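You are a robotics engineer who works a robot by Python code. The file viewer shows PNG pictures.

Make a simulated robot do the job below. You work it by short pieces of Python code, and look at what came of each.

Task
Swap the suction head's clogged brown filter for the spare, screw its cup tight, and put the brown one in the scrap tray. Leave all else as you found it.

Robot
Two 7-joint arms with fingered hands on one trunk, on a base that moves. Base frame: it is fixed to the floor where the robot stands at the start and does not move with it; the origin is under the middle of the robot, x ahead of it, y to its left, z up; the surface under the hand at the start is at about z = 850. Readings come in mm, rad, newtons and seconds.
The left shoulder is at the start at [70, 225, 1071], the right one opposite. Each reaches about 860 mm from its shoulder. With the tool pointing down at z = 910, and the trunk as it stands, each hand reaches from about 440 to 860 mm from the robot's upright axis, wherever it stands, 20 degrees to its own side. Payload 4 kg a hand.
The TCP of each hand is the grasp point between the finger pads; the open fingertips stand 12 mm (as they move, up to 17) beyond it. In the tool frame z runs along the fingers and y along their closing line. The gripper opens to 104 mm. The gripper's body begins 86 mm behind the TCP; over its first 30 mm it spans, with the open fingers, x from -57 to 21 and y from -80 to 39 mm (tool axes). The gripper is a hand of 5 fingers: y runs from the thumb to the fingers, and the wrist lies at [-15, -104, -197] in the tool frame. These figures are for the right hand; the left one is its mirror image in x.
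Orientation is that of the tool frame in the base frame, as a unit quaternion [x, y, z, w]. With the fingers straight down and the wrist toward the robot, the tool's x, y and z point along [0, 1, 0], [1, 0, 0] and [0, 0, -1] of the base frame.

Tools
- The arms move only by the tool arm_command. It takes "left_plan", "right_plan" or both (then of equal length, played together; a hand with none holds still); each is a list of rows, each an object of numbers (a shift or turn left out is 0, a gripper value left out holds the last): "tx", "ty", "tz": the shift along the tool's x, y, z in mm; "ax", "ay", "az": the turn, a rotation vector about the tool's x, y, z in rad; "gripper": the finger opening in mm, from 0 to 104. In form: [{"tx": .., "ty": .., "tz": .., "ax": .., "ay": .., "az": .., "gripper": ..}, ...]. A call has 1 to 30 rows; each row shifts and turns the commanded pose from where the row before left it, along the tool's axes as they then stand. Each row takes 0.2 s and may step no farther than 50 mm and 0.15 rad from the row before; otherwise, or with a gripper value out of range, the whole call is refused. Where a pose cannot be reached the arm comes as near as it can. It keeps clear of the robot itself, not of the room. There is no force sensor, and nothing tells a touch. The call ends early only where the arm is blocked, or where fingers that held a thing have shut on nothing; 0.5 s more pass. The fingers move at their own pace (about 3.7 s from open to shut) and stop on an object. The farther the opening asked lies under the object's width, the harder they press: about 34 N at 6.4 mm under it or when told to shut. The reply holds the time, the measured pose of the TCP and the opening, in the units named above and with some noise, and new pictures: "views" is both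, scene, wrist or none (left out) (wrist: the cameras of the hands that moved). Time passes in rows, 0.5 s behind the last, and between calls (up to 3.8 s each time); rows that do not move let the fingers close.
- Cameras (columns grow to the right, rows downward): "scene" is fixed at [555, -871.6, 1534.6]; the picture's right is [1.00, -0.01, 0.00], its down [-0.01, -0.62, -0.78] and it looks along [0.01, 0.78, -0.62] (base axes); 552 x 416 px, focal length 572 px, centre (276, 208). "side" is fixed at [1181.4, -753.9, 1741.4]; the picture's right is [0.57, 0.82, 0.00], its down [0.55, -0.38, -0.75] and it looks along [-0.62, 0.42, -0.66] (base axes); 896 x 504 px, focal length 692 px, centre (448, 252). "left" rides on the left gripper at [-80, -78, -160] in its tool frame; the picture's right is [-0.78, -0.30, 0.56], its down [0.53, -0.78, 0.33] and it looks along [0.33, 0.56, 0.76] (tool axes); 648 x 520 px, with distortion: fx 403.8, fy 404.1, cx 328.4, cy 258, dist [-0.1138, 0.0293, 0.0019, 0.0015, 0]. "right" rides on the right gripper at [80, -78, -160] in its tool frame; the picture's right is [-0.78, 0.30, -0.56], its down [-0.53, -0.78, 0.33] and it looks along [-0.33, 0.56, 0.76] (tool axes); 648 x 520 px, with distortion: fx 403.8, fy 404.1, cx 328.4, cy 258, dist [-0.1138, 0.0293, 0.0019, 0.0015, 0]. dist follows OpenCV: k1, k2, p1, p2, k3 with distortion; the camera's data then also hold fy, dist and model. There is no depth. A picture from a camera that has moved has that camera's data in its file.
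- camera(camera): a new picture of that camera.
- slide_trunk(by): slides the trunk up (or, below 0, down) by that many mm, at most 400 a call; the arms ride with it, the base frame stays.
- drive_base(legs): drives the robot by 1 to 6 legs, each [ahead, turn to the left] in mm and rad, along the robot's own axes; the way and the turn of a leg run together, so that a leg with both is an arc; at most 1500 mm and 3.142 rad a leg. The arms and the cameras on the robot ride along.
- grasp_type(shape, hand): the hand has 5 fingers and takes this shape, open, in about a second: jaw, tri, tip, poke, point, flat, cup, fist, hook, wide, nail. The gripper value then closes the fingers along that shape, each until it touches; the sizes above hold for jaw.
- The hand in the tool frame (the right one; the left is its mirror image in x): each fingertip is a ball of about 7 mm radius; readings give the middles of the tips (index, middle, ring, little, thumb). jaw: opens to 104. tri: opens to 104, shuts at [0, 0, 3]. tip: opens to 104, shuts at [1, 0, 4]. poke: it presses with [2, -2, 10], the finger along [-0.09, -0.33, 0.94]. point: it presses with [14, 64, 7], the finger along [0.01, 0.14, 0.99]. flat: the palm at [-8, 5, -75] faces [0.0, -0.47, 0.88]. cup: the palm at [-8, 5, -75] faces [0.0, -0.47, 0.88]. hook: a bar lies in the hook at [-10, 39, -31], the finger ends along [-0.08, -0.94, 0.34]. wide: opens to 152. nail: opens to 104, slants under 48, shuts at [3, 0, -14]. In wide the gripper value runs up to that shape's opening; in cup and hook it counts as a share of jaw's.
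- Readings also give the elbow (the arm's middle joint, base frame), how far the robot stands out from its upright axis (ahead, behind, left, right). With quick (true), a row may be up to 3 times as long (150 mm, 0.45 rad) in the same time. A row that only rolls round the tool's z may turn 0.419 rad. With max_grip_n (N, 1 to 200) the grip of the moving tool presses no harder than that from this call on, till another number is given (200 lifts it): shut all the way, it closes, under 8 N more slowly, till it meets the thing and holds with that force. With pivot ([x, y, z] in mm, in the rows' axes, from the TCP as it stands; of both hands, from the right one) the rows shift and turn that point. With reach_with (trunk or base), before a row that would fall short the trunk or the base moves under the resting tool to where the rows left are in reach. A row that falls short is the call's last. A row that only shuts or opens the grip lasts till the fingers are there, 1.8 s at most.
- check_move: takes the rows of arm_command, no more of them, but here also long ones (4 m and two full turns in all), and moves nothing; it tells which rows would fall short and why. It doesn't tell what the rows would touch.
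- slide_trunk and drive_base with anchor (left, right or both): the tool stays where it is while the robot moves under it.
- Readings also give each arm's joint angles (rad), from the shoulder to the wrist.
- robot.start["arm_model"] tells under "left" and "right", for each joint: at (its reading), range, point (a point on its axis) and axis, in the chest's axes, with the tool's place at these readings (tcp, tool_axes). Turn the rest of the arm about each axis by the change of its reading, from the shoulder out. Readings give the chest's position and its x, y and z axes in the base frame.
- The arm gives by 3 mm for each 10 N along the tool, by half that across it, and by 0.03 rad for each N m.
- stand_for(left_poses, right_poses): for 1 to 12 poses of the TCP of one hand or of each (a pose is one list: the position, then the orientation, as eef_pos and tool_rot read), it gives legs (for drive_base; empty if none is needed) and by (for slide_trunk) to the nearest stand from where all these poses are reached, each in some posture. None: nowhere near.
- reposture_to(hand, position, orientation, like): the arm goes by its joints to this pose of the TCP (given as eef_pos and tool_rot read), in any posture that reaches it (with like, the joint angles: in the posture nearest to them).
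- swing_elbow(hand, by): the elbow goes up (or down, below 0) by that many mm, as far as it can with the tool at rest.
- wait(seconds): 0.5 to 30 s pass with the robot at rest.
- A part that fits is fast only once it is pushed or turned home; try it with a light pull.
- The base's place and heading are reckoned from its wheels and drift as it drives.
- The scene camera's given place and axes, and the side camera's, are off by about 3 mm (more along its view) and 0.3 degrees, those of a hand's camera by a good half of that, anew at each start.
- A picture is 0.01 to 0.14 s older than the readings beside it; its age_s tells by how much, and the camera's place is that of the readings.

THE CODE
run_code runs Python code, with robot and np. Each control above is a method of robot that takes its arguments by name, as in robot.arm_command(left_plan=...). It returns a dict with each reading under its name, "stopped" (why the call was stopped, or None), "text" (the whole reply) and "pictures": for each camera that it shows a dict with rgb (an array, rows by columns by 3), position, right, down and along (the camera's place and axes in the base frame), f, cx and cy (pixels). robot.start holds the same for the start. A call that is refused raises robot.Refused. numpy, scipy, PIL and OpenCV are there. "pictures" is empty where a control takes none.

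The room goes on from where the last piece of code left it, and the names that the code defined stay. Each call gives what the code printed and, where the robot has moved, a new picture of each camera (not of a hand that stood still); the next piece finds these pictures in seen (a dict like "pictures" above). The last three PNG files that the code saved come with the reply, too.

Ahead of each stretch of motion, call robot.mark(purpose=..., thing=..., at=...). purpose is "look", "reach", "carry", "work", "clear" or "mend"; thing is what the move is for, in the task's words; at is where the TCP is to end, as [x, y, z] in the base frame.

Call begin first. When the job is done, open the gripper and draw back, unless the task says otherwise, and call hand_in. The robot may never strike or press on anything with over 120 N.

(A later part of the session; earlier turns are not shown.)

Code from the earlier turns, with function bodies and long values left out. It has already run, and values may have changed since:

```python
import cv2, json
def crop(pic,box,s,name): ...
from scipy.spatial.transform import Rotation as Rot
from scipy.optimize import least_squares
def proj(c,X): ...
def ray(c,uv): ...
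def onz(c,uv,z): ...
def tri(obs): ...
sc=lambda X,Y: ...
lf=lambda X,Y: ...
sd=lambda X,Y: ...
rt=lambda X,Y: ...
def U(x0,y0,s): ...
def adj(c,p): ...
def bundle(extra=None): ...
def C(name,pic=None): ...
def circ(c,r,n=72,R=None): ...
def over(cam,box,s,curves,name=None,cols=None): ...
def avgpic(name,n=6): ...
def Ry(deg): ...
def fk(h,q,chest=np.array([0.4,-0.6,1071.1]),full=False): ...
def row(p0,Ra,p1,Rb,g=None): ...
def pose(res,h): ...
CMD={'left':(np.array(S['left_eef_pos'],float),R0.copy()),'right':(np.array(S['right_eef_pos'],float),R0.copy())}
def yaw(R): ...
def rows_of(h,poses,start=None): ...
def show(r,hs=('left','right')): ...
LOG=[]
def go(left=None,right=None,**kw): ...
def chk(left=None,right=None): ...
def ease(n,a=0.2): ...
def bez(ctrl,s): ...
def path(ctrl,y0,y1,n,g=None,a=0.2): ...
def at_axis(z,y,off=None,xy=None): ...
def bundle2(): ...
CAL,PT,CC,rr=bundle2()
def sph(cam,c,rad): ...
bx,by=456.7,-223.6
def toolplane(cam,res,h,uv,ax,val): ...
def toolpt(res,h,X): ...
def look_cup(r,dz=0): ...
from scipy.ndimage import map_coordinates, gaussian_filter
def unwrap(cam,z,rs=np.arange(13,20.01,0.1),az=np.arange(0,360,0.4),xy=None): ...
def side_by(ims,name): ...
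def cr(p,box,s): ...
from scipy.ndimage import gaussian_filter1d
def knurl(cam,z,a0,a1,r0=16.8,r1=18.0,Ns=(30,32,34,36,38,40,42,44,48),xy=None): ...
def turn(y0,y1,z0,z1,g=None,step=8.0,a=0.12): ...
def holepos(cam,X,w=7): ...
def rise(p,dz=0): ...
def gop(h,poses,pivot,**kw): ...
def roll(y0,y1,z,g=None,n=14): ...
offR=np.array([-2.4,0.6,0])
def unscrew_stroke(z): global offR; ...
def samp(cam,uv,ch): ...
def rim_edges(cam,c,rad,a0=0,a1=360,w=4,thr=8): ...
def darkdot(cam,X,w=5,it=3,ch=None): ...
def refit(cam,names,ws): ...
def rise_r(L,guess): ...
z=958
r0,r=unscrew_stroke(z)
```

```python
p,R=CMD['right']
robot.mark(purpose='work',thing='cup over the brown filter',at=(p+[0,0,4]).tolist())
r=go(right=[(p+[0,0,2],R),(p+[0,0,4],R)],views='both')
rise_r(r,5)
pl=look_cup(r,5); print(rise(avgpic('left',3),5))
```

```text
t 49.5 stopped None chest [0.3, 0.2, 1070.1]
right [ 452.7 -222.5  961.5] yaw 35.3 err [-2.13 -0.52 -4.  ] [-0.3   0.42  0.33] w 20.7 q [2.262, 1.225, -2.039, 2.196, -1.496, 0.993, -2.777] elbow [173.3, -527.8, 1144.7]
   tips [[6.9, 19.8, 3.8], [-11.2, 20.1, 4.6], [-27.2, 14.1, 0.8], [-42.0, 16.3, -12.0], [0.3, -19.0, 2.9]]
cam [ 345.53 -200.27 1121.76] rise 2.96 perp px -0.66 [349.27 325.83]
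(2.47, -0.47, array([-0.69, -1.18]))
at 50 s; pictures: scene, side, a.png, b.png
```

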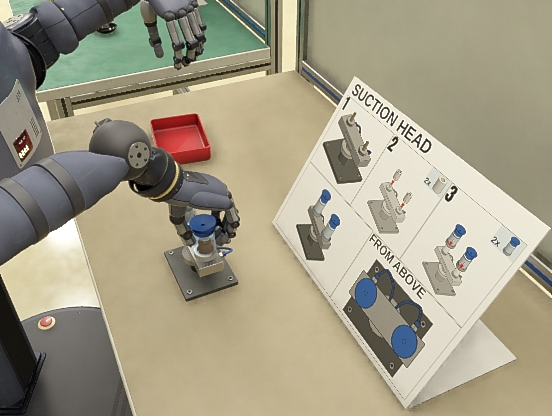

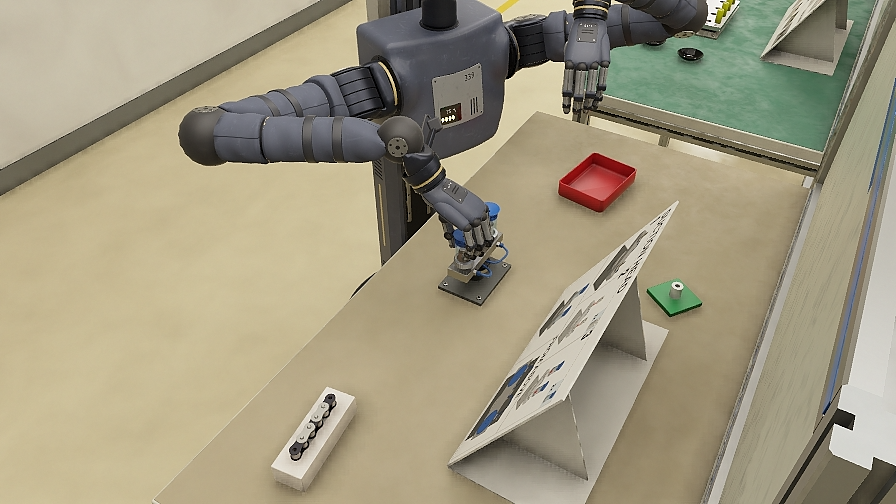

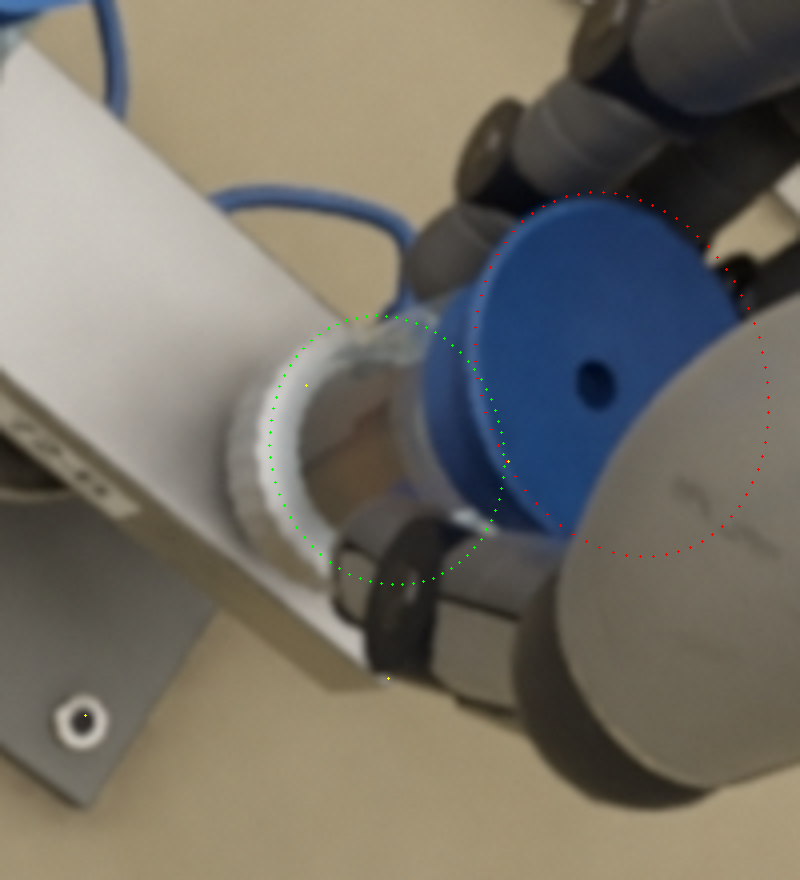

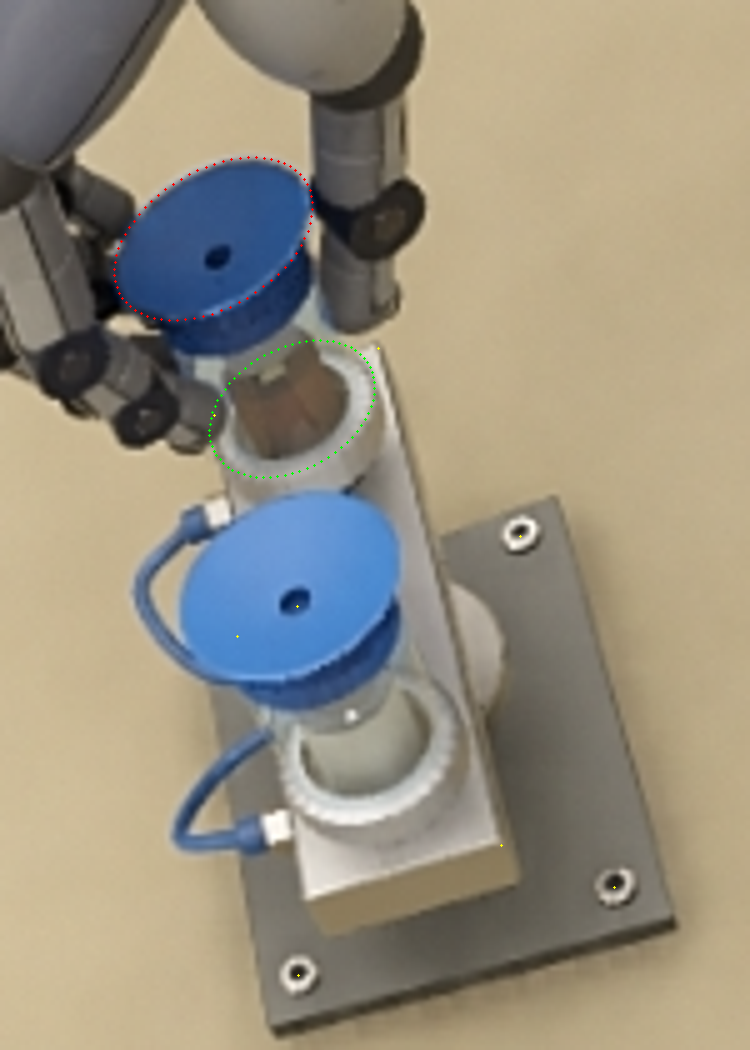

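```python
def unscrew_stroke(z,pull=3.5):
    global offR
    offR=np.array([-1.8,0.4,0])
    robot.mark(purpose='reach',thing='cup over the brown filter',at=at_axis(z,-155).tolist())
    p,R=CMD['right']
    rp=[(np.r_[p[:2],z+1],R,44),(np.r_[p[:2],z+1],R,44),(at_axis(z,32),Ry(32))]+roll(32,-155,z)+[(at_axis(z,-155),Ry(-155),0)]
    r0=gop('right',rp,offR,max_grip_n=15,views='wrist')
    if r0['stopped']: return r0,r0
    offR=np.array([-2.6,0.8,0])
    robot.mark(purpose='work',thing='cup over the brown filter',at=at_axis(z+pull,35).tolist())
    return r0,go(right=turn(-155,35,z,z+pull),views='both')
z=958.5
r0,r=unscrew_stroke(z,4)
rise_r(r,4.5)
pl=look_cup(r,4); print(rise(avgpic('left',3),4))
```

```text
t 55.2 stopped None chest [0.7, 0.5, 1071.3]
right [ 461.1 -227.1  960.5] yaw -155.1 err [ 3.28 -2.04  2.  ] [ 0.22  0.13 -0.09] w 26.3 q [2.162, 0.508, -2.203, 1.534, -0.806, 1.922, 0.363] elbow [322.2, -372.7, 1225.2]
   tips [[5.3, 20.8, 4.2], [-12.3, 21.3, 2.9], [-26.9, 17.0, 0.4], [-43.1, 19.2, -11.4], [-0.1, -17.8, 2.3]]
t 60.7 stopped None chest [-0.5, -0.1, 1070.3]
right [ 452.3 -221.6  962.5] yaw 35.2 err [-2.25  0.33  0.  ] [-0.15  0.46  0.23] w 24.5 q [2.244, 1.227, -2.016, 2.192, -1.494, 1.002, -2.777] elbow [174.6, -528.6, 1142.9]
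   tips [[7.2, 20.1, 3.5], [-10.4, 21.4, 4.6], [-26.9, 17.0, 0.4], [-43.1, 19.2, -11.4], [1.8, -18.5, 3.1]]
cam [ 344.81 -200.54 1122.96] rise 3.76 perp px -0.79 [349.85 325.4 ]
(3.18, -0.52, array([1.27, 0.13]))
at 61 s; pictures: scene, right, side, a.png, b.png
```

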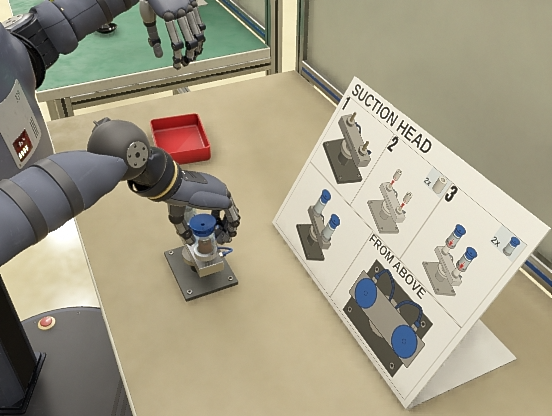

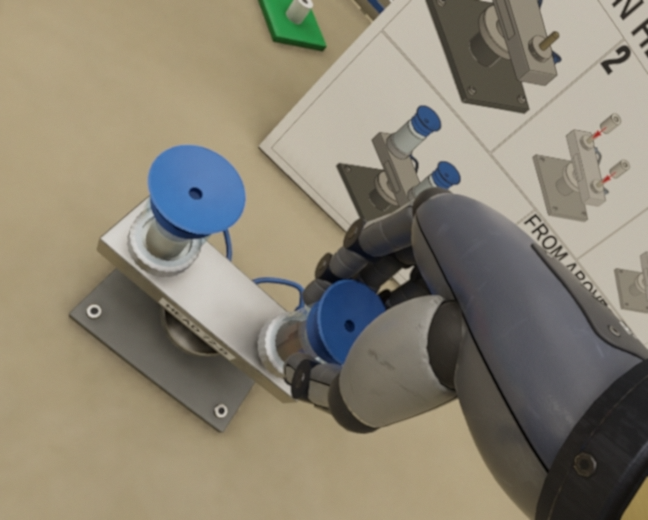

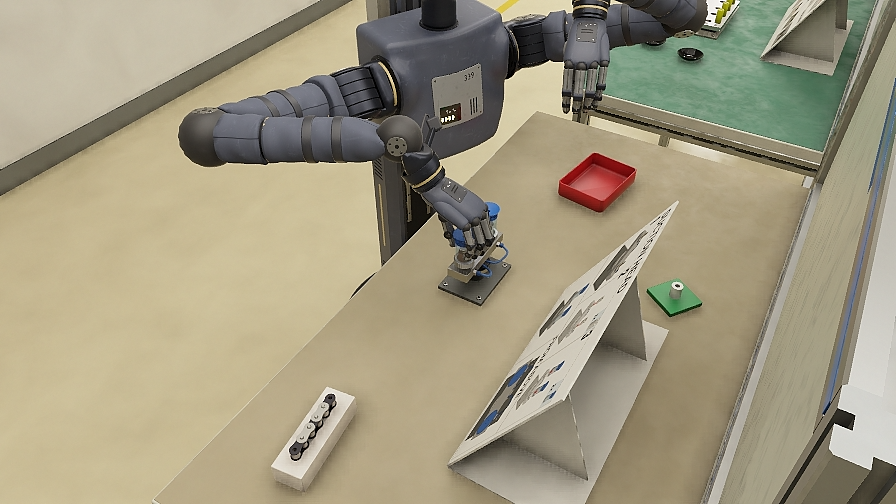

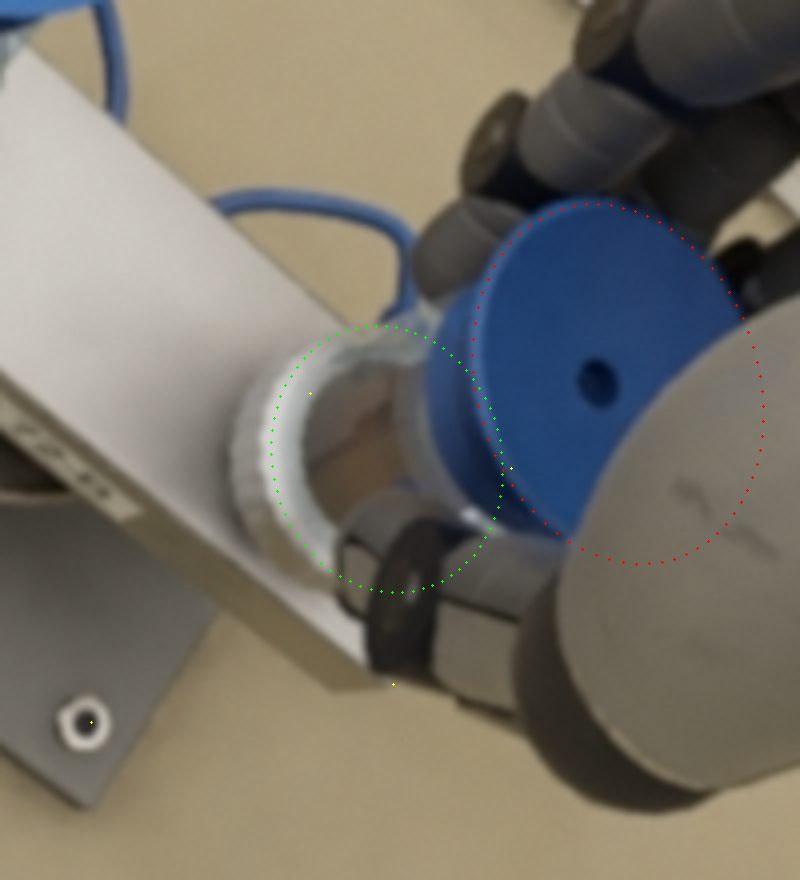

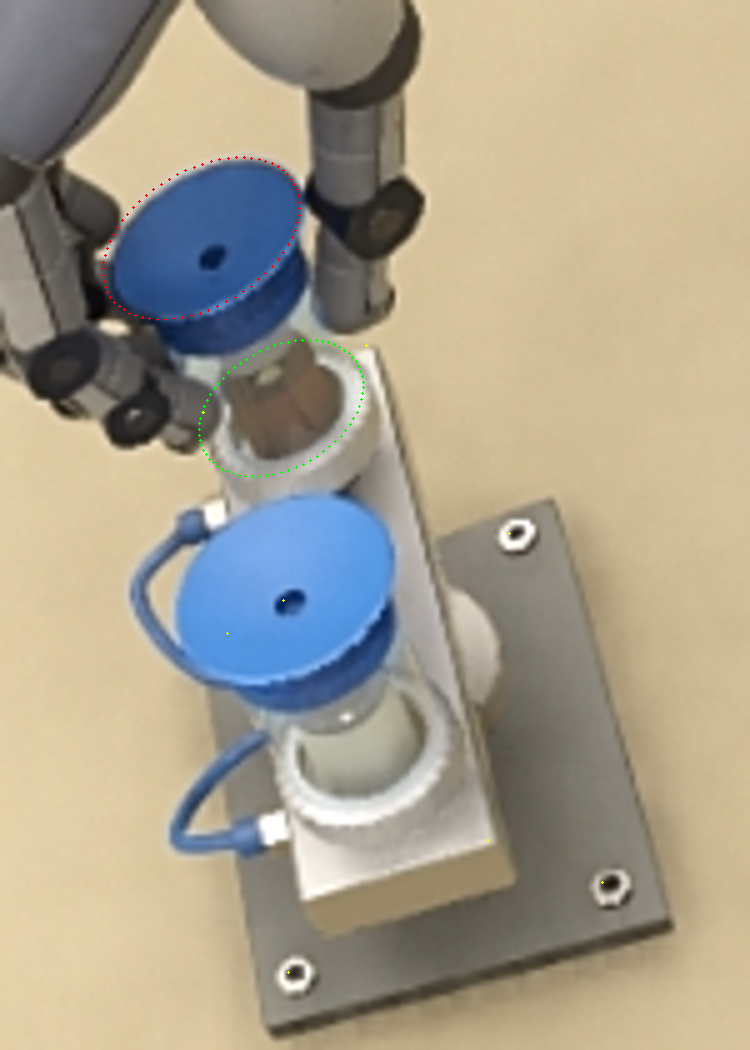

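```python
z=958.0
r0,r=unscrew_stroke(z,3.5)
print(darkdot(C('right',r0['pictures']['right']),PT['bhole']+[0,0,4],10))
rise_r(r,5.5)
pl=look_cup(r,5); print(rise(avgpic('left',3),5))
```

```text
t 66.4 stopped None chest [0.8, 0.6, 1069.9]
right [ 459.4 -227.2  961.6] yaw -155.2 err [ 1.58 -2.14  3.6 ] [-0.04  0.16 -0.19] w 24.5 q [2.19, 0.487, -2.25, 1.527, -0.782, 1.904, 0.337] elbow [319.8, -365.9, 1233.8]
   tips [[6.7, 20.9, 4.2], [-10.5, 22.7, 3.4], [-26.7, 18.6, 0.3], [-43.1, 19.2, -11.4], [0.6, -17.7, 2.7]]
t 71.7 stopped None chest [-0.1, 1.5, 1070.6]
right [ 455.3 -222.4  965.3] yaw 35.2 err [ 0.75 -0.47  3.8 ] [0.   0.   0.23] w 25.6 q [2.279, 1.216, -2.054, 2.189, -1.491, 0.983, -2.777] elbow [176.3, -528.0, 1148.9]
   tips [[5.7, 19.2, 2.9], [-11.1, 23.7, 3.9], [-27.4, 16.6, 0.6], [-43.1, 19.2, -11.4], [-0.9, -17.3, 2.0]]
[353.17 322.84]
cam [ 346.53 -200.34 1124.93] rise 2.09 perp px 2.17 [341.41 333.45]
(7.44, 8.71, array([-1.08, -0.31]))
at 72 s; pictures: scene, side, a.png, b.png
```

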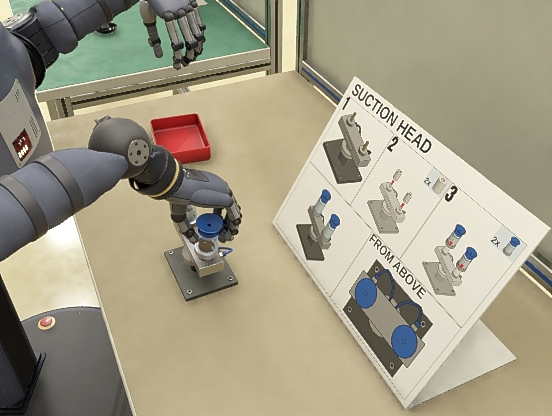

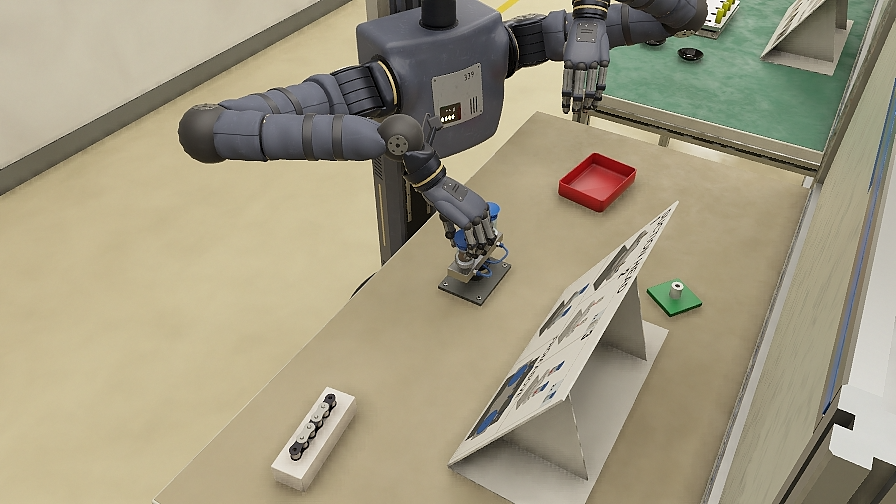

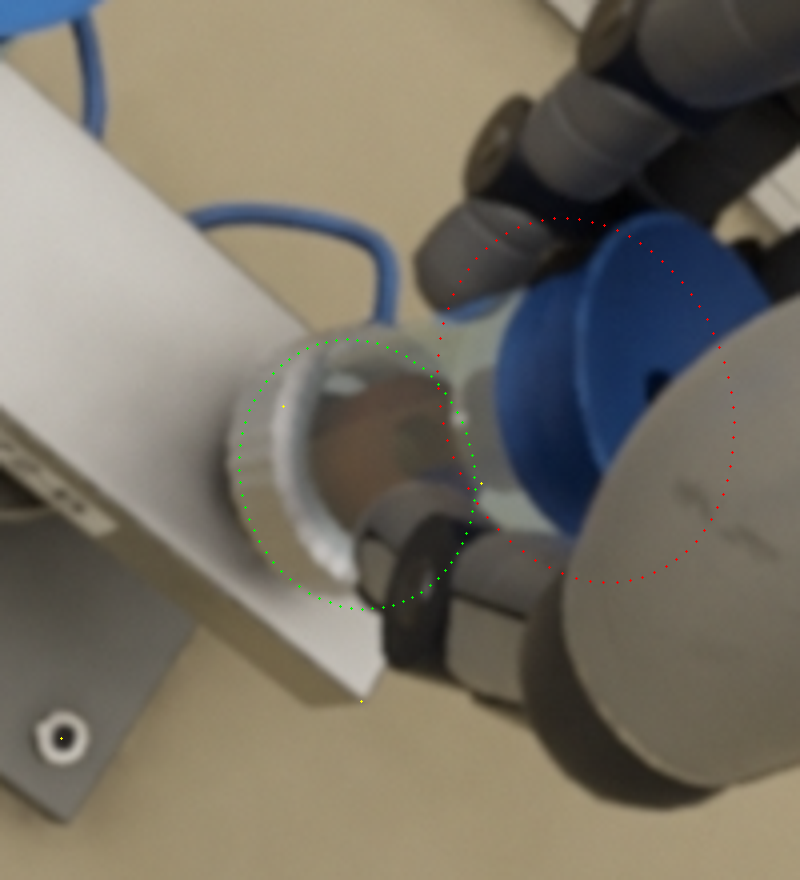

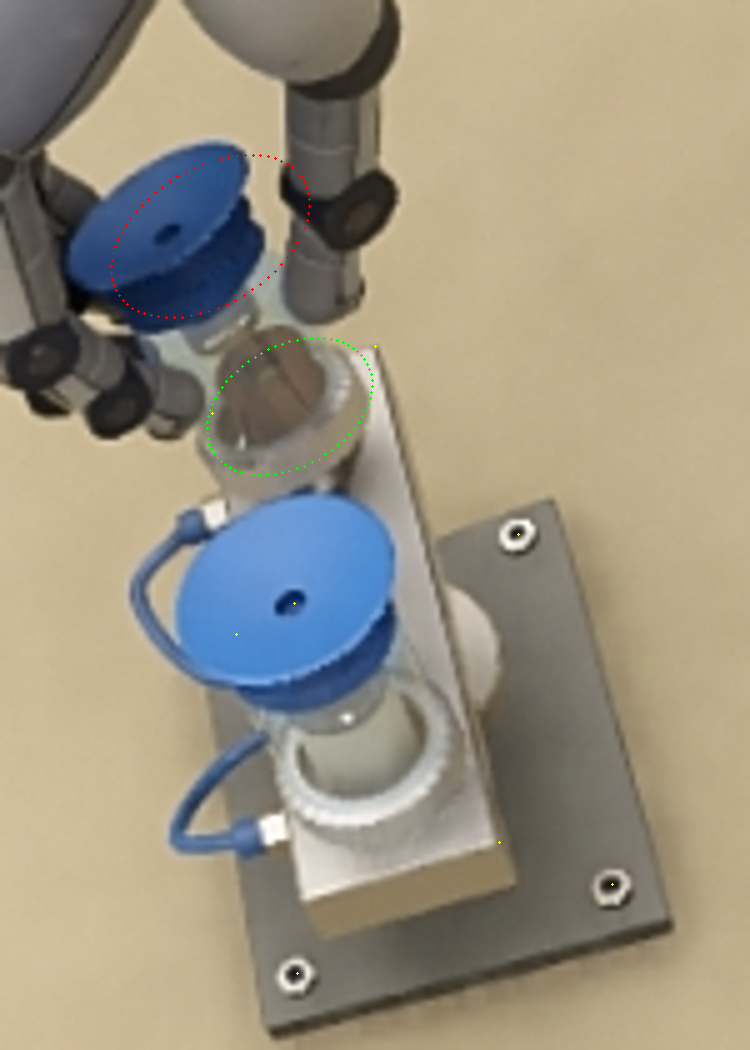

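```python
pl=avgpic('left',4); pr=avgpic('right',4); ps=avgpic('scene',4)
cl,_=refit(C('left',pl),['ohole','s1','s3','s4'],[6,4,4,4]); cr_,_=refit(C('right',pr),['ohole','s1','s3'],[10,5,5]); cs=C('scene',ps)
over(cl,(410,25,500,125),9,[],'a.png'); over(cr_,(245,260,410,410),6,[],'b.png'); over(cs,(180,200,245,275),12,[],'c.png')
```

```text
at 72 s; pictures: a.png, b.png, c.png
```

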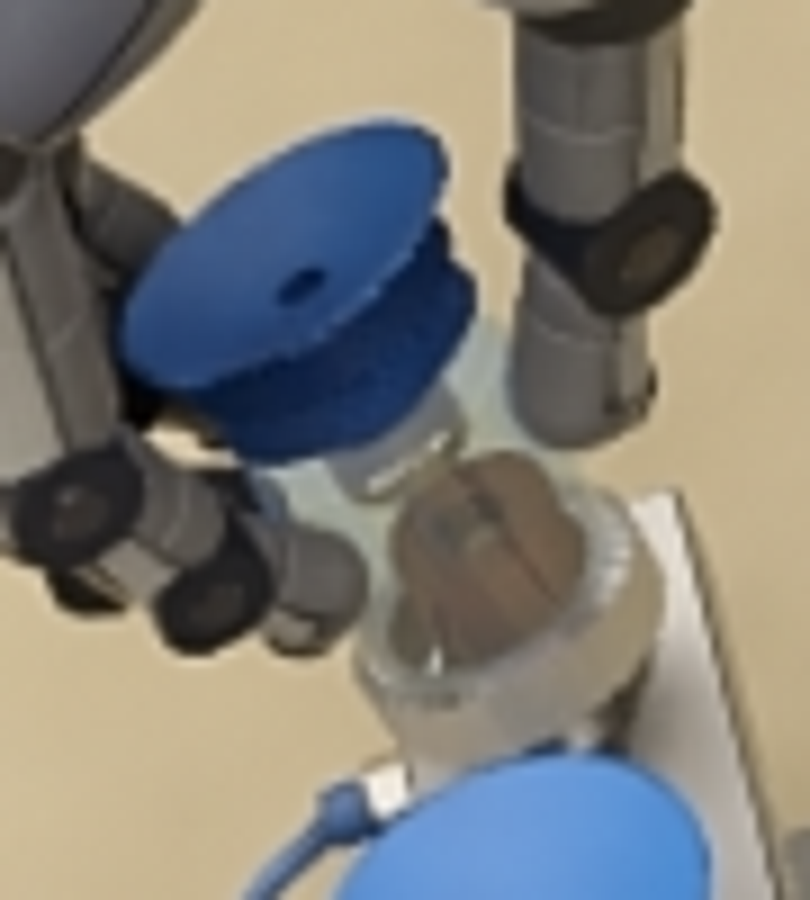

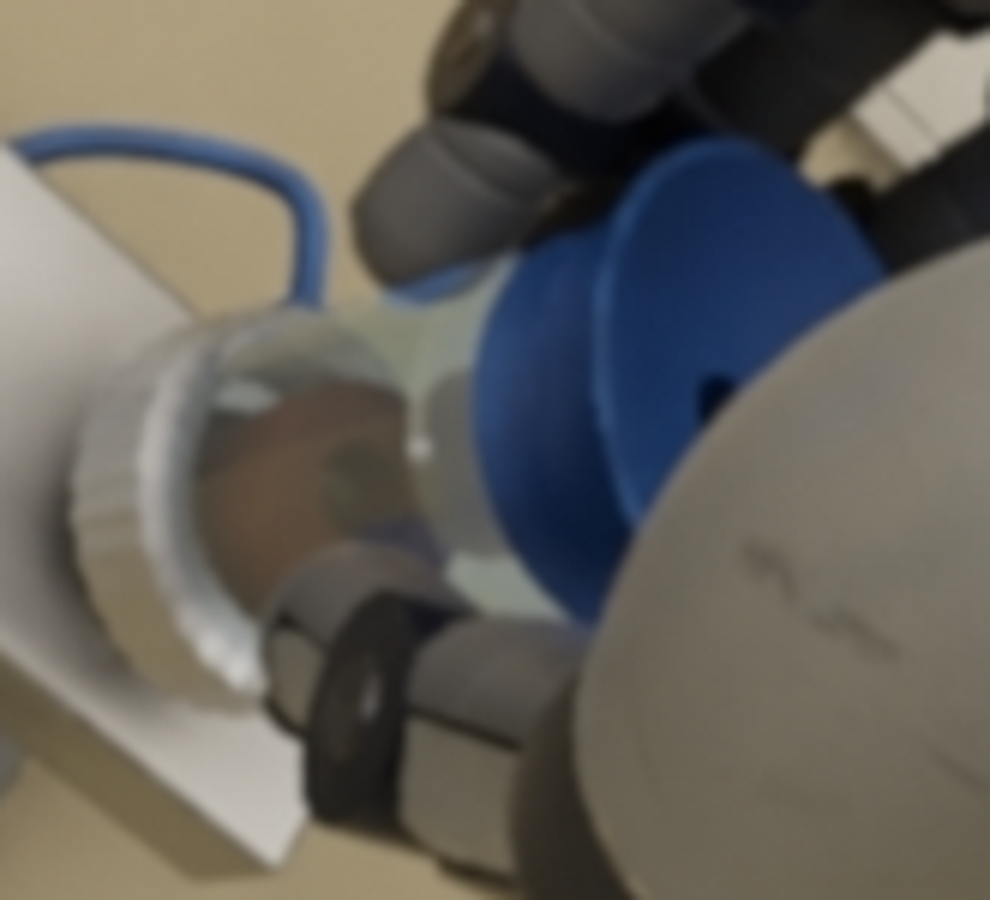

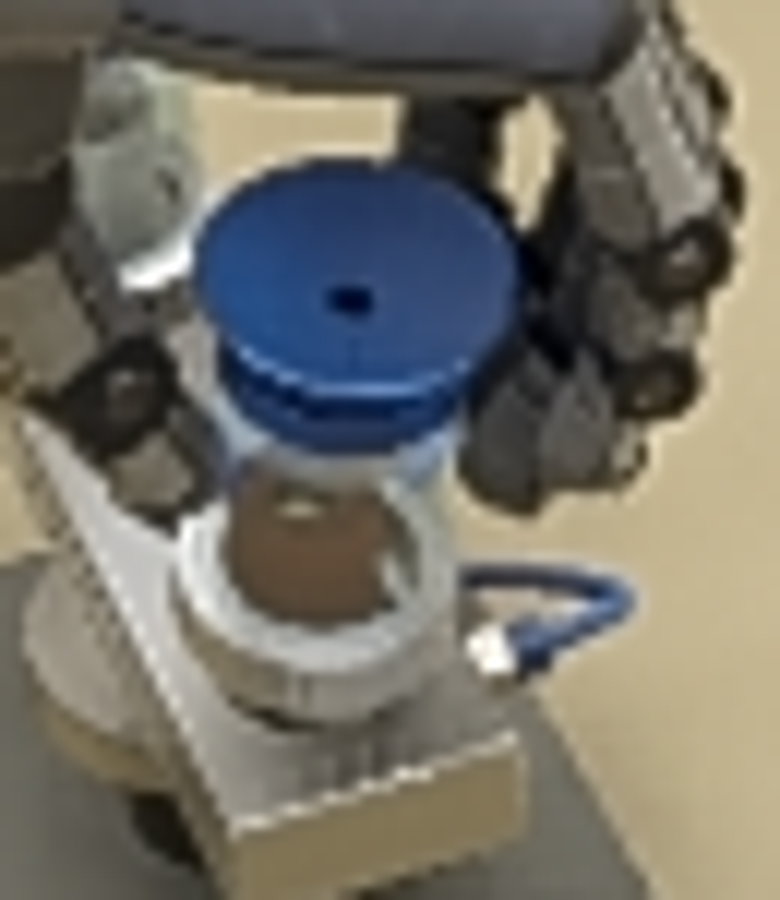

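```python
ul=U(410,25,9); ur=U(245,260,6); us=U(180,200,12)
H,res=tri([(cl,np.array(ul(301,287))),(cr_,np.array(ur(720,408))),(cs,np.array(us(349,298)))]); print(H,res)
Q,res=tri([(cl,np.array(ul(494,590))),(cr_,np.array(ur(288,510))),(cs,np.array(us(320,572)))]); print(Q,res)
ax=(H-Q); print(np.linalg.norm(ax)); ax/=np.linalg.norm(ax); print(ax,np.degrees(np.arccos(ax[2])))
def Rax(a):
    a=np.array(a)/np.linalg.norm(a); v=np.cross([0,0,1],a); s=np.linalg.norm(v)
    return Rot.from_rotvec(v/s*np.arctan2(s,a[2])).as_matrix() if s>1e-9 else np.eye(3)
def cupcurves(H,ax):
    R=Rax(ax); return [circ(H+ax*4.5,20,R=R),circ(H-ax*48,18,R=R),circ(H-ax*59.5,18,R=R),circ(H-ax*11.5,15.5,R=R),H[None]]
cv=cupcurves(H,ax)+[circ([bx,by,951],10)]
over(cl,(410,25,500,125),9,cv,'a.png'); over(cr_,(245,260,410,410),6,cv,'b.png'); over(cs,(180,200,245,275),12,cv,'c.png')
print(toolpt(r,'right',H),toolpt(r,'right',Q))
```

```text
[ 466.61 -227.62  983.92] [ 0.28 -0.05  0.06 -0.11  0.11  0.12]
[ 458.18 -222.94  934.65] [ 0.55  0.86  0.58  0.08 -0.45 -0.29]
50.203550238152374
[ 0.17 -0.09  0.98] 11.076125384082333
[-10.79   6.23 -18.62] [-2.1   2.04 30.65]
at 72 s; pictures: a.png, b.png, c.png
```

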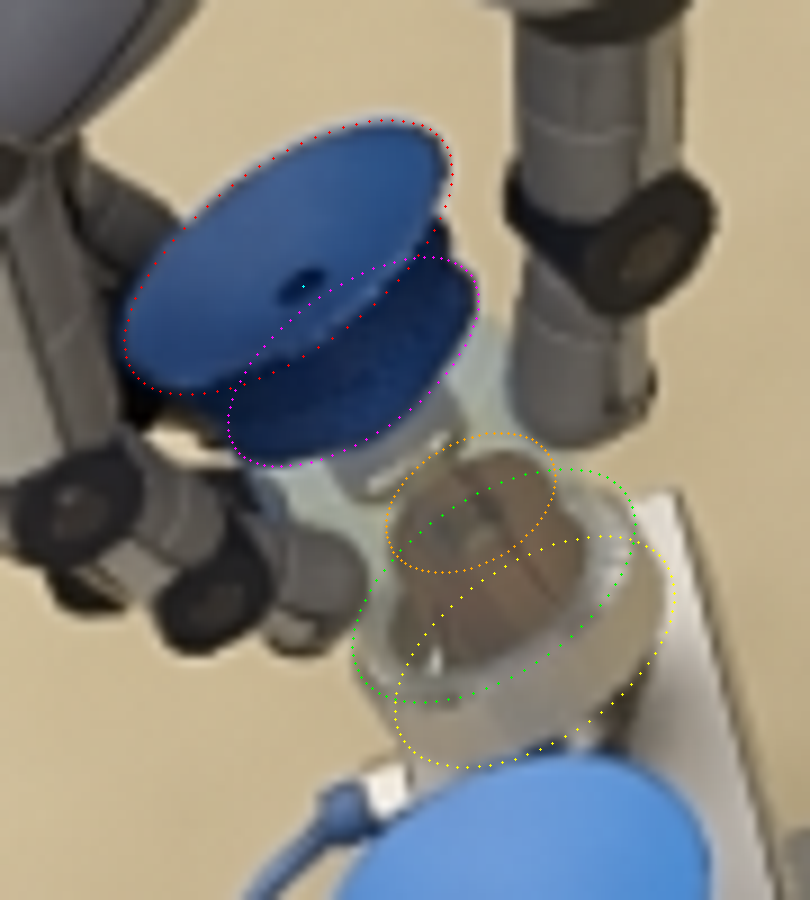

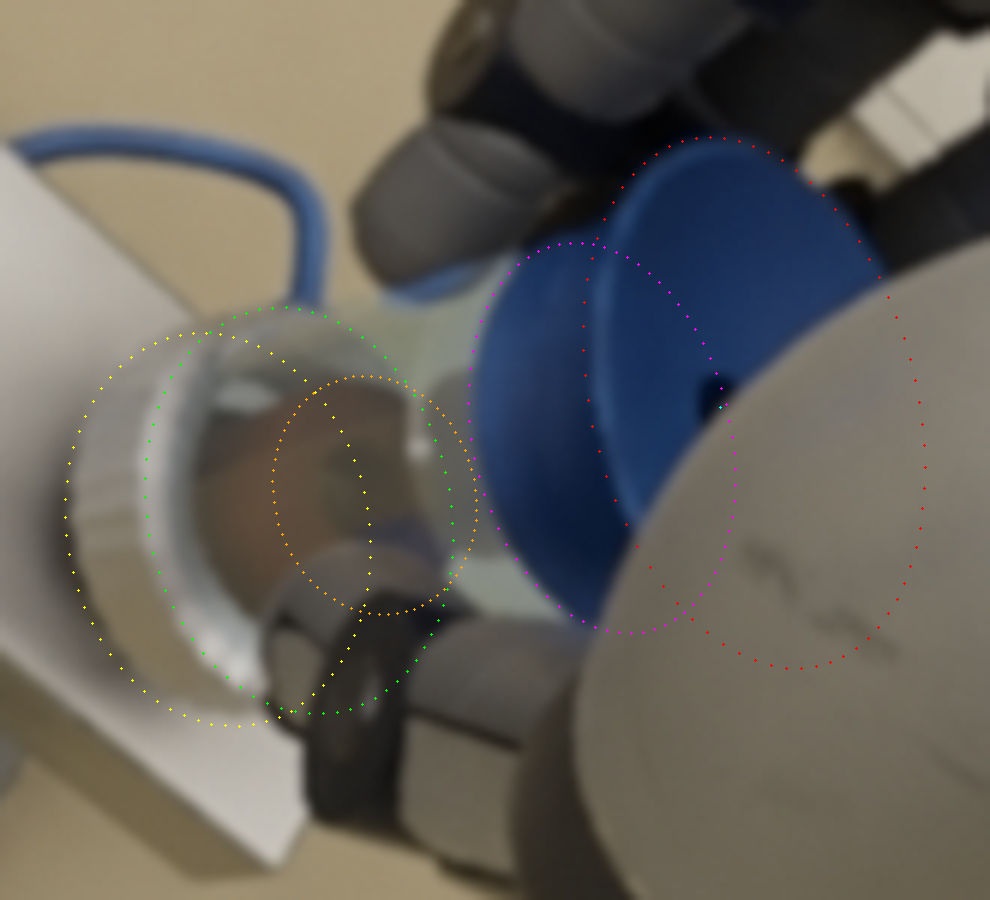

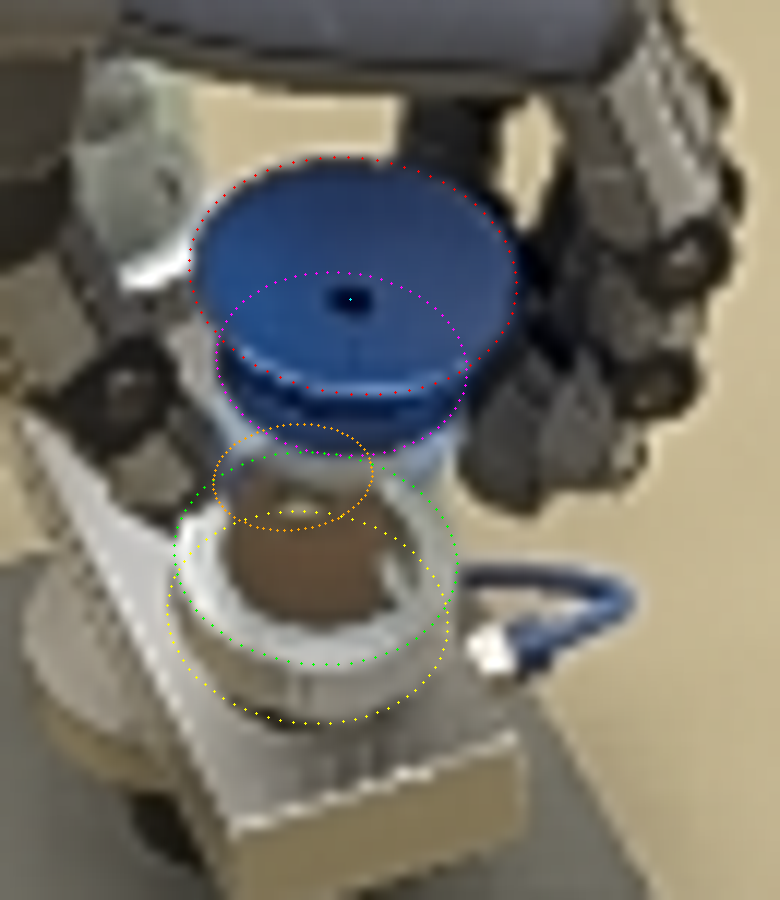

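```python
p,R=CMD['right']
robot.mark(purpose='carry',thing='cup',at=(p+[-1,-0.5,45]).tolist())
r=go(right=[(p+[-1,-0.5,dz],R) for dz in (2,6,12,19,27,36,45)],views='both')
pl=avgpic('left',3); pr=avgpic('right',3)
cl,_=refit(C('left',pl),['ohole','s1','s3','s4'],[6,4,4,4])
over(cl,(370,0,520,140),6,[circ([bx,by,948],10),circ([bx,by,922],13)],'a.png'); over(C('right',pr),(225,260,410,410),5,[],'b.png')
```

```text
t 73.5 stopped None chest [0.3, -1.4, 1072.0]
right [ 455.6 -223.  1009.3] yaw 34.8 err [ 2.05 -0.57  2.8 ] [ 0.2  -0.11 -0.18] w 24.8 q [2.334, 1.203, -1.977, 2.136, -1.382, 1.077, -2.808] elbow [174.3, -524.9, 1161.4]
   tips [[6.4, 20.3, 4.0], [-11.1, 23.7, 3.9], [-27.4, 16.6, 0.6], [-43.1, 19.2, -11.4], [-0.2, -16.5, 3.0]]
at 74 s; pictures: scene, right, side, a.png, b.png
```

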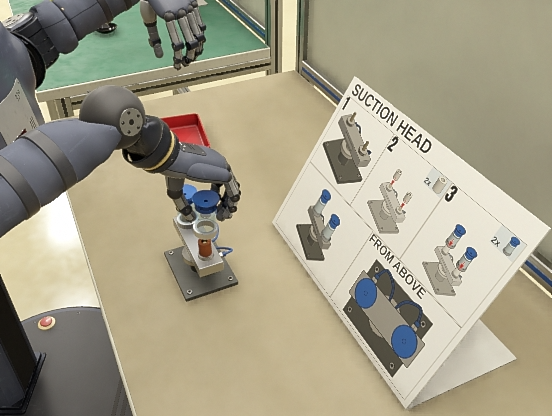

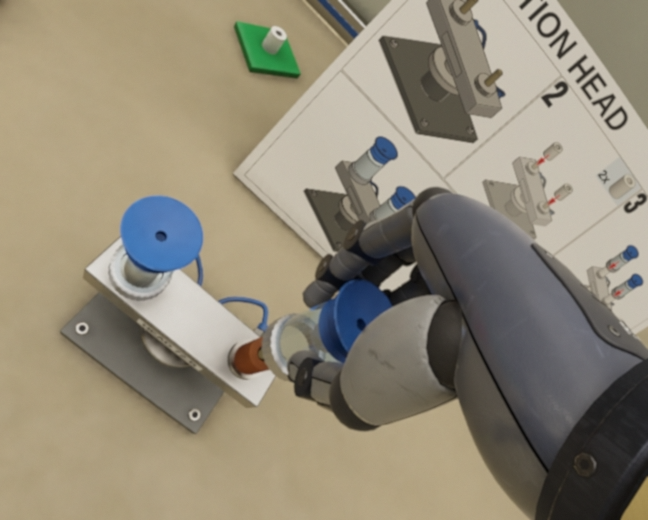

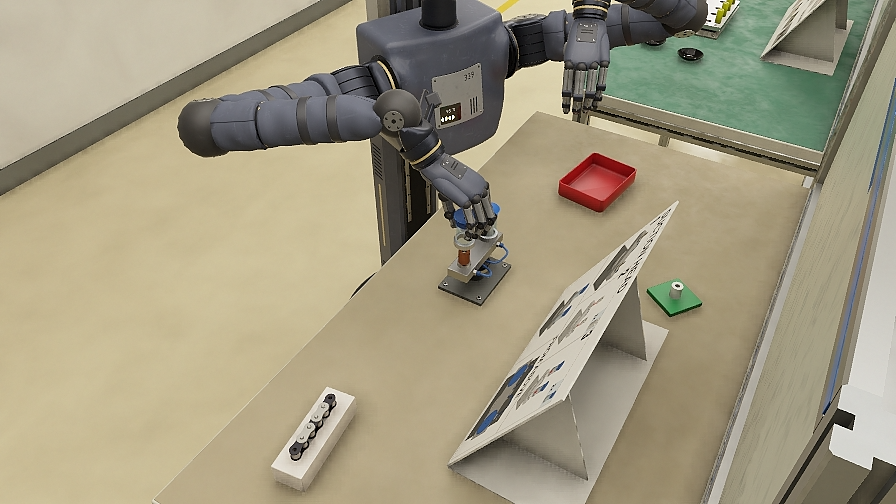

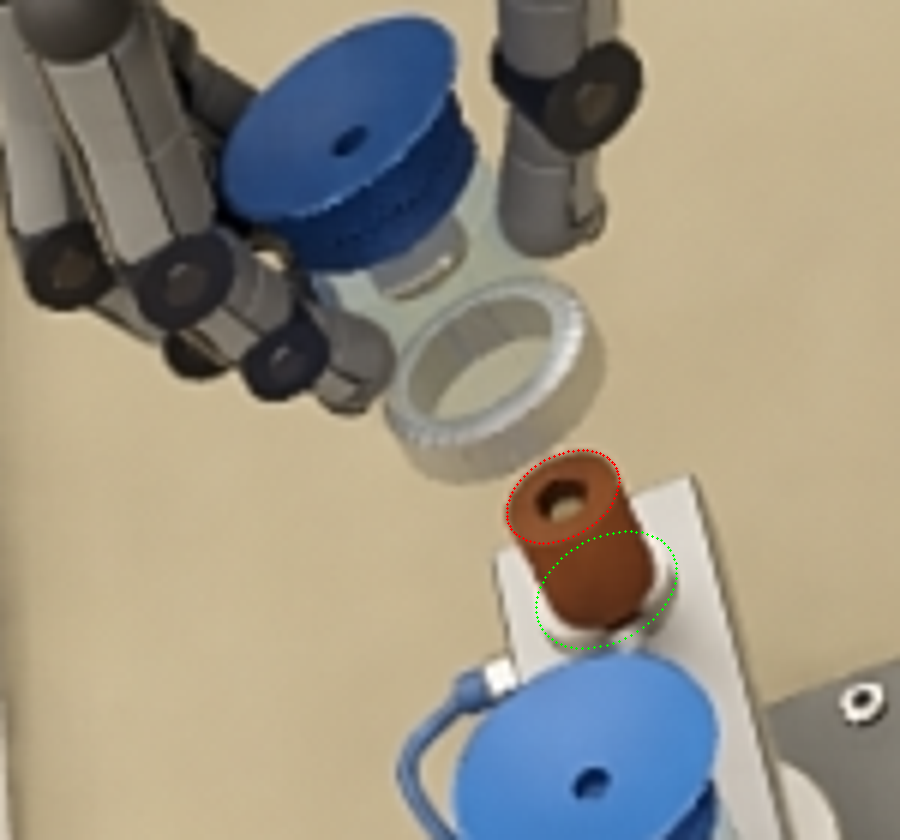

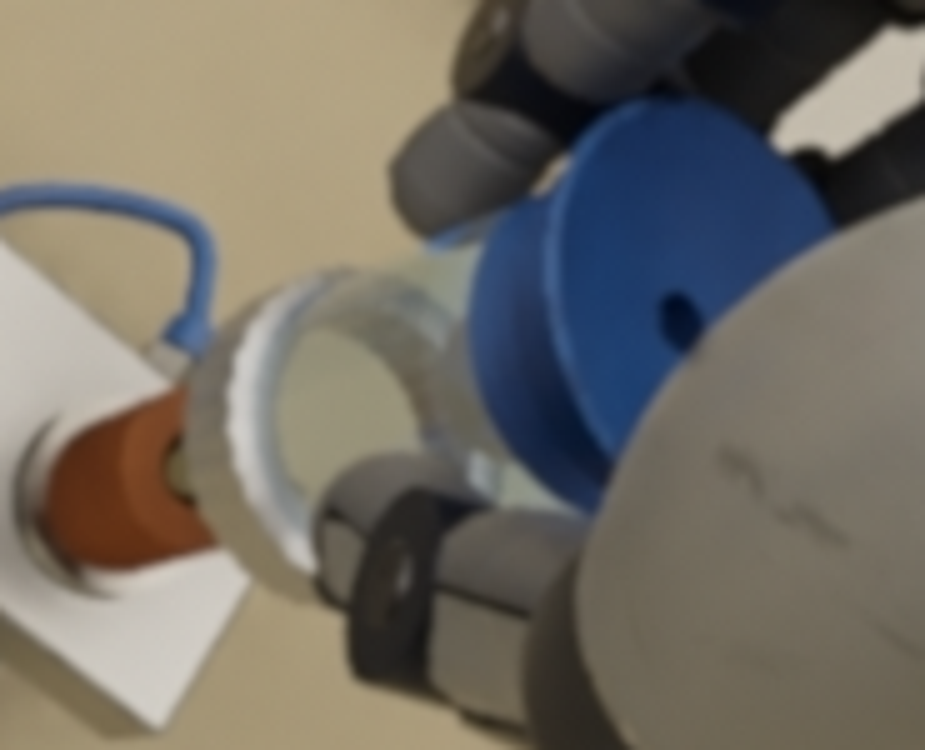

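```python
CMD['right']=(CMD['right'][0]+[1.3,-0.5,3.0],CMD['right'][1])
cr_,res=refit(C('right',pr),['ohole','s1','s3'],[8,4.5,4.5]); print(res)
CUP_A=(cl,cr_,C('scene',avgpic('scene',3)),r)
over(cr_,(225,10,315,90),9,[circ(PT['spare'],10),circ(PT['spare']-[0,0,26],10),np.array([PT['pad1'],PT['pad2'],PT['pad3']])],'a.png')
cd=C('side')
for uv in ((668,330),(647,358),(587,478)): print(onz(cd,uv,851))
RW=np.array([452,-388,985.])
rp=path([CMD['right'][0],CMD['right'][0]+[0,-60,10],RW],35,30,9); rp+=[rp[-1]]*9
offL=np.array([0.5,0,0])
def at_l(x,y,z,yw=-45): return np.array([x,y,z])-Ry(yw)@offL
tg=at_l(bx,by,985)
lp=[CMD['left']+(38,)]*2+path([CMD['left'][0],[430,-100,1090],tg+[0,0,70],tg],-45,-45,16,38)
chk(left=lp,right=rp)
```

```text
[-0.1   0.11  0.16 -0.01 -0.03 -0.11]
[734.17   9.75 851.  ]
[757.05 -66.11 851.  ]
[ 861.95 -298.91  851.  ]
right hand would fall short: row 7, 8, 9 (row 7: joint 7 at its end (1 is at the shoulder); short by 24.0 mm and 0.017 rad; another posture of the arm reaches the last pose; with reach_with the robot looks for a place from which the rows are in reach)
left fingertips at the last pose, as now bent (base frame): [[473.0, -249.0, 981.0], [485.0, -237.0, 982.0], [497.0, -226.0, 985.0], [510.0, -216.0, 997.0], [436.0, -202.0, 982.0]]
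right fingertips at the last pose, as now bent (base frame): [[468.0, -373.0, 982.0], [480.0, -386.0, 982.0], [482.0, -403.0, 986.0], [491.0, -416.0, 998.0], [439.0, -397.0, 983.0]]
at 74 s; pictures: scene, side, a.png
```

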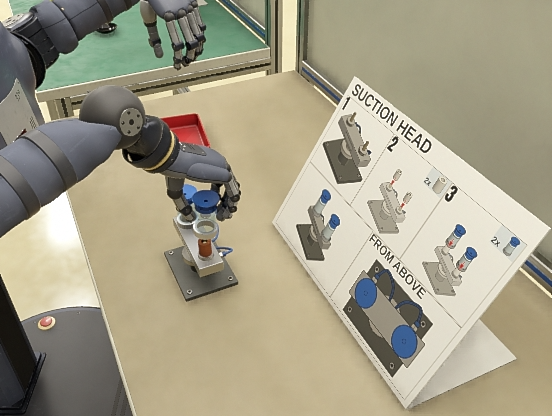

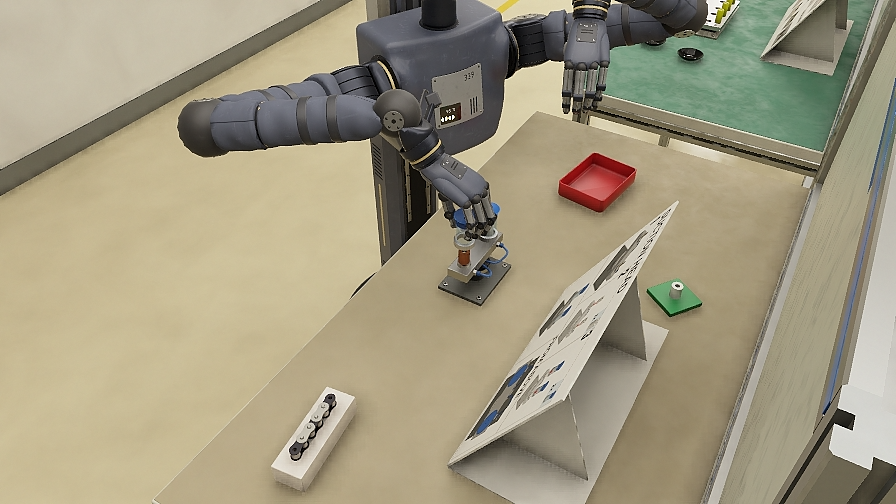

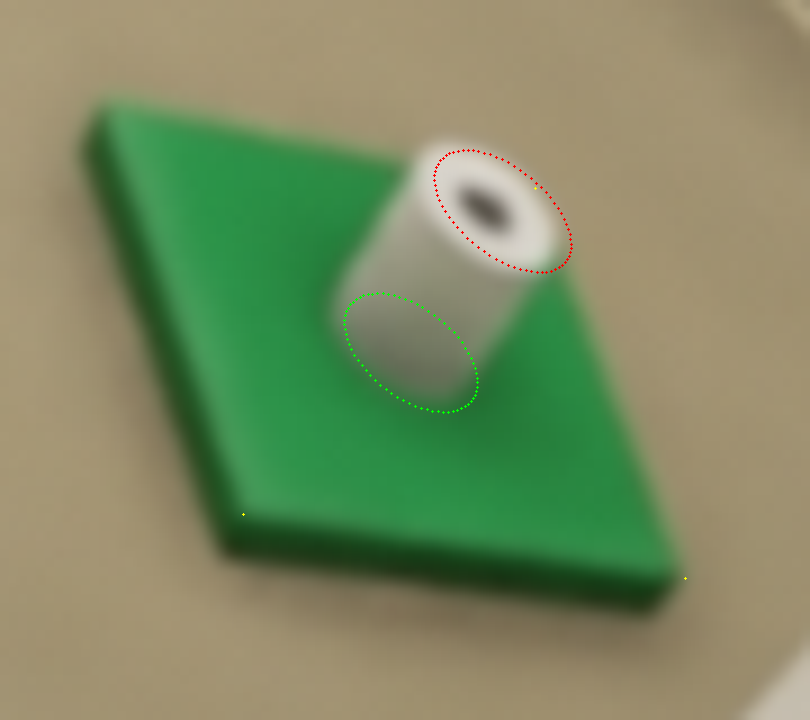

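```python
RW=np.array([445,-392,995.])
rp=path([CMD['right'][0],CMD['right'][0]+[0,-60,5],RW],35,15,9); rp+=[rp[-1]]*9
tg=at_l(bx,by,980)
lp=path([CMD['left'][0],[430,-100,1100],tg+[0,0,80],tg],-45,-45,18,38,a=0.3)
t=robot.check_move(left_plan=rows_of('left',lp),right_plan=rows_of('right',rp))['text']; print(t)
if t.startswith('every row'):
    robot.mark(purpose='reach',thing='brown filter',at=tg.tolist())
    g=robot.grasp_type(shape='tri',hand='left'); show(g,['left'])
    r=go(left=lp,right=rp,views='both')
```

```text
every row is in reach
left fingertips at the last pose, as now bent (base frame): [[473.0, -249.0, 977.0], [485.0, -237.0, 978.0], [497.0, -226.0, 981.0], [510.0, -216.0, 993.0], [436.0, -202.0, 978.0]]
right fingertips at the last pose, as now bent (base frame): [[464.0, -381.0, 991.0], [472.0, -397.0, 991.0], [470.0, -414.0, 995.0], [476.0, -429.0, 1007.0], [430.0, -397.0, 992.0]]
t 74.4 stopped None chest [0.3, -1.4, 1072.0]
left [ 382.6   61.8 1119.5] yaw -44.7 err [-1.5  0.5 -0.3] [0.   0.   0.28] w 96.4 q [1.92, 0.686, -1.068, 2.08, 1.754, -1.552, 0.735] elbow [316.7, 418.3, 1169.2]
   tips [[-8.9, 59.1, 2.9], [9.2, 58.6, 4.4], [24.5, -7.6, -49.6], [36.5, -9.0, -57.7], [0.2, -58.8, 0.9]]
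t 78.6 stopped None chest [0.7, -0.6, 1070.8]
left [ 457.9 -225.6  982.2] yaw -44.7 err [ 1.55 -1.65  2.2 ] [0.   0.   0.28] w 37.7 q [1.873, -0.11, -1.552, 1.475, 1.375, -1.155, 0.913] elbow [378.1, 170.0, 1168.1]
   tips [[-8.8, 25.9, 3.8], [8.9, 25.2, 3.9], [24.4, -6.8, -55.6], [37.0, -7.8, -61.8], [0.5, -27.9, 3.0]]
right [ 445.4 -393.2  996.1] yaw 15.0 err [ 0.4 -1.2  1.1] [-0.23 -0.11 -0.05] w 24.1 q [2.391, 1.578, -1.976, 2.044, -1.531, 1.312, -2.909] elbow [87.5, -556.6, 1077.8]
   tips [[6.4, 20.3, 4.0], [-11.1, 23.7, 3.9], [-27.4, 16.6, 0.6], [-43.1, 19.2, -11.4], [-0.2, -16.5, 3.0]]
at 79 s; pictures: scene, right, left, side
```

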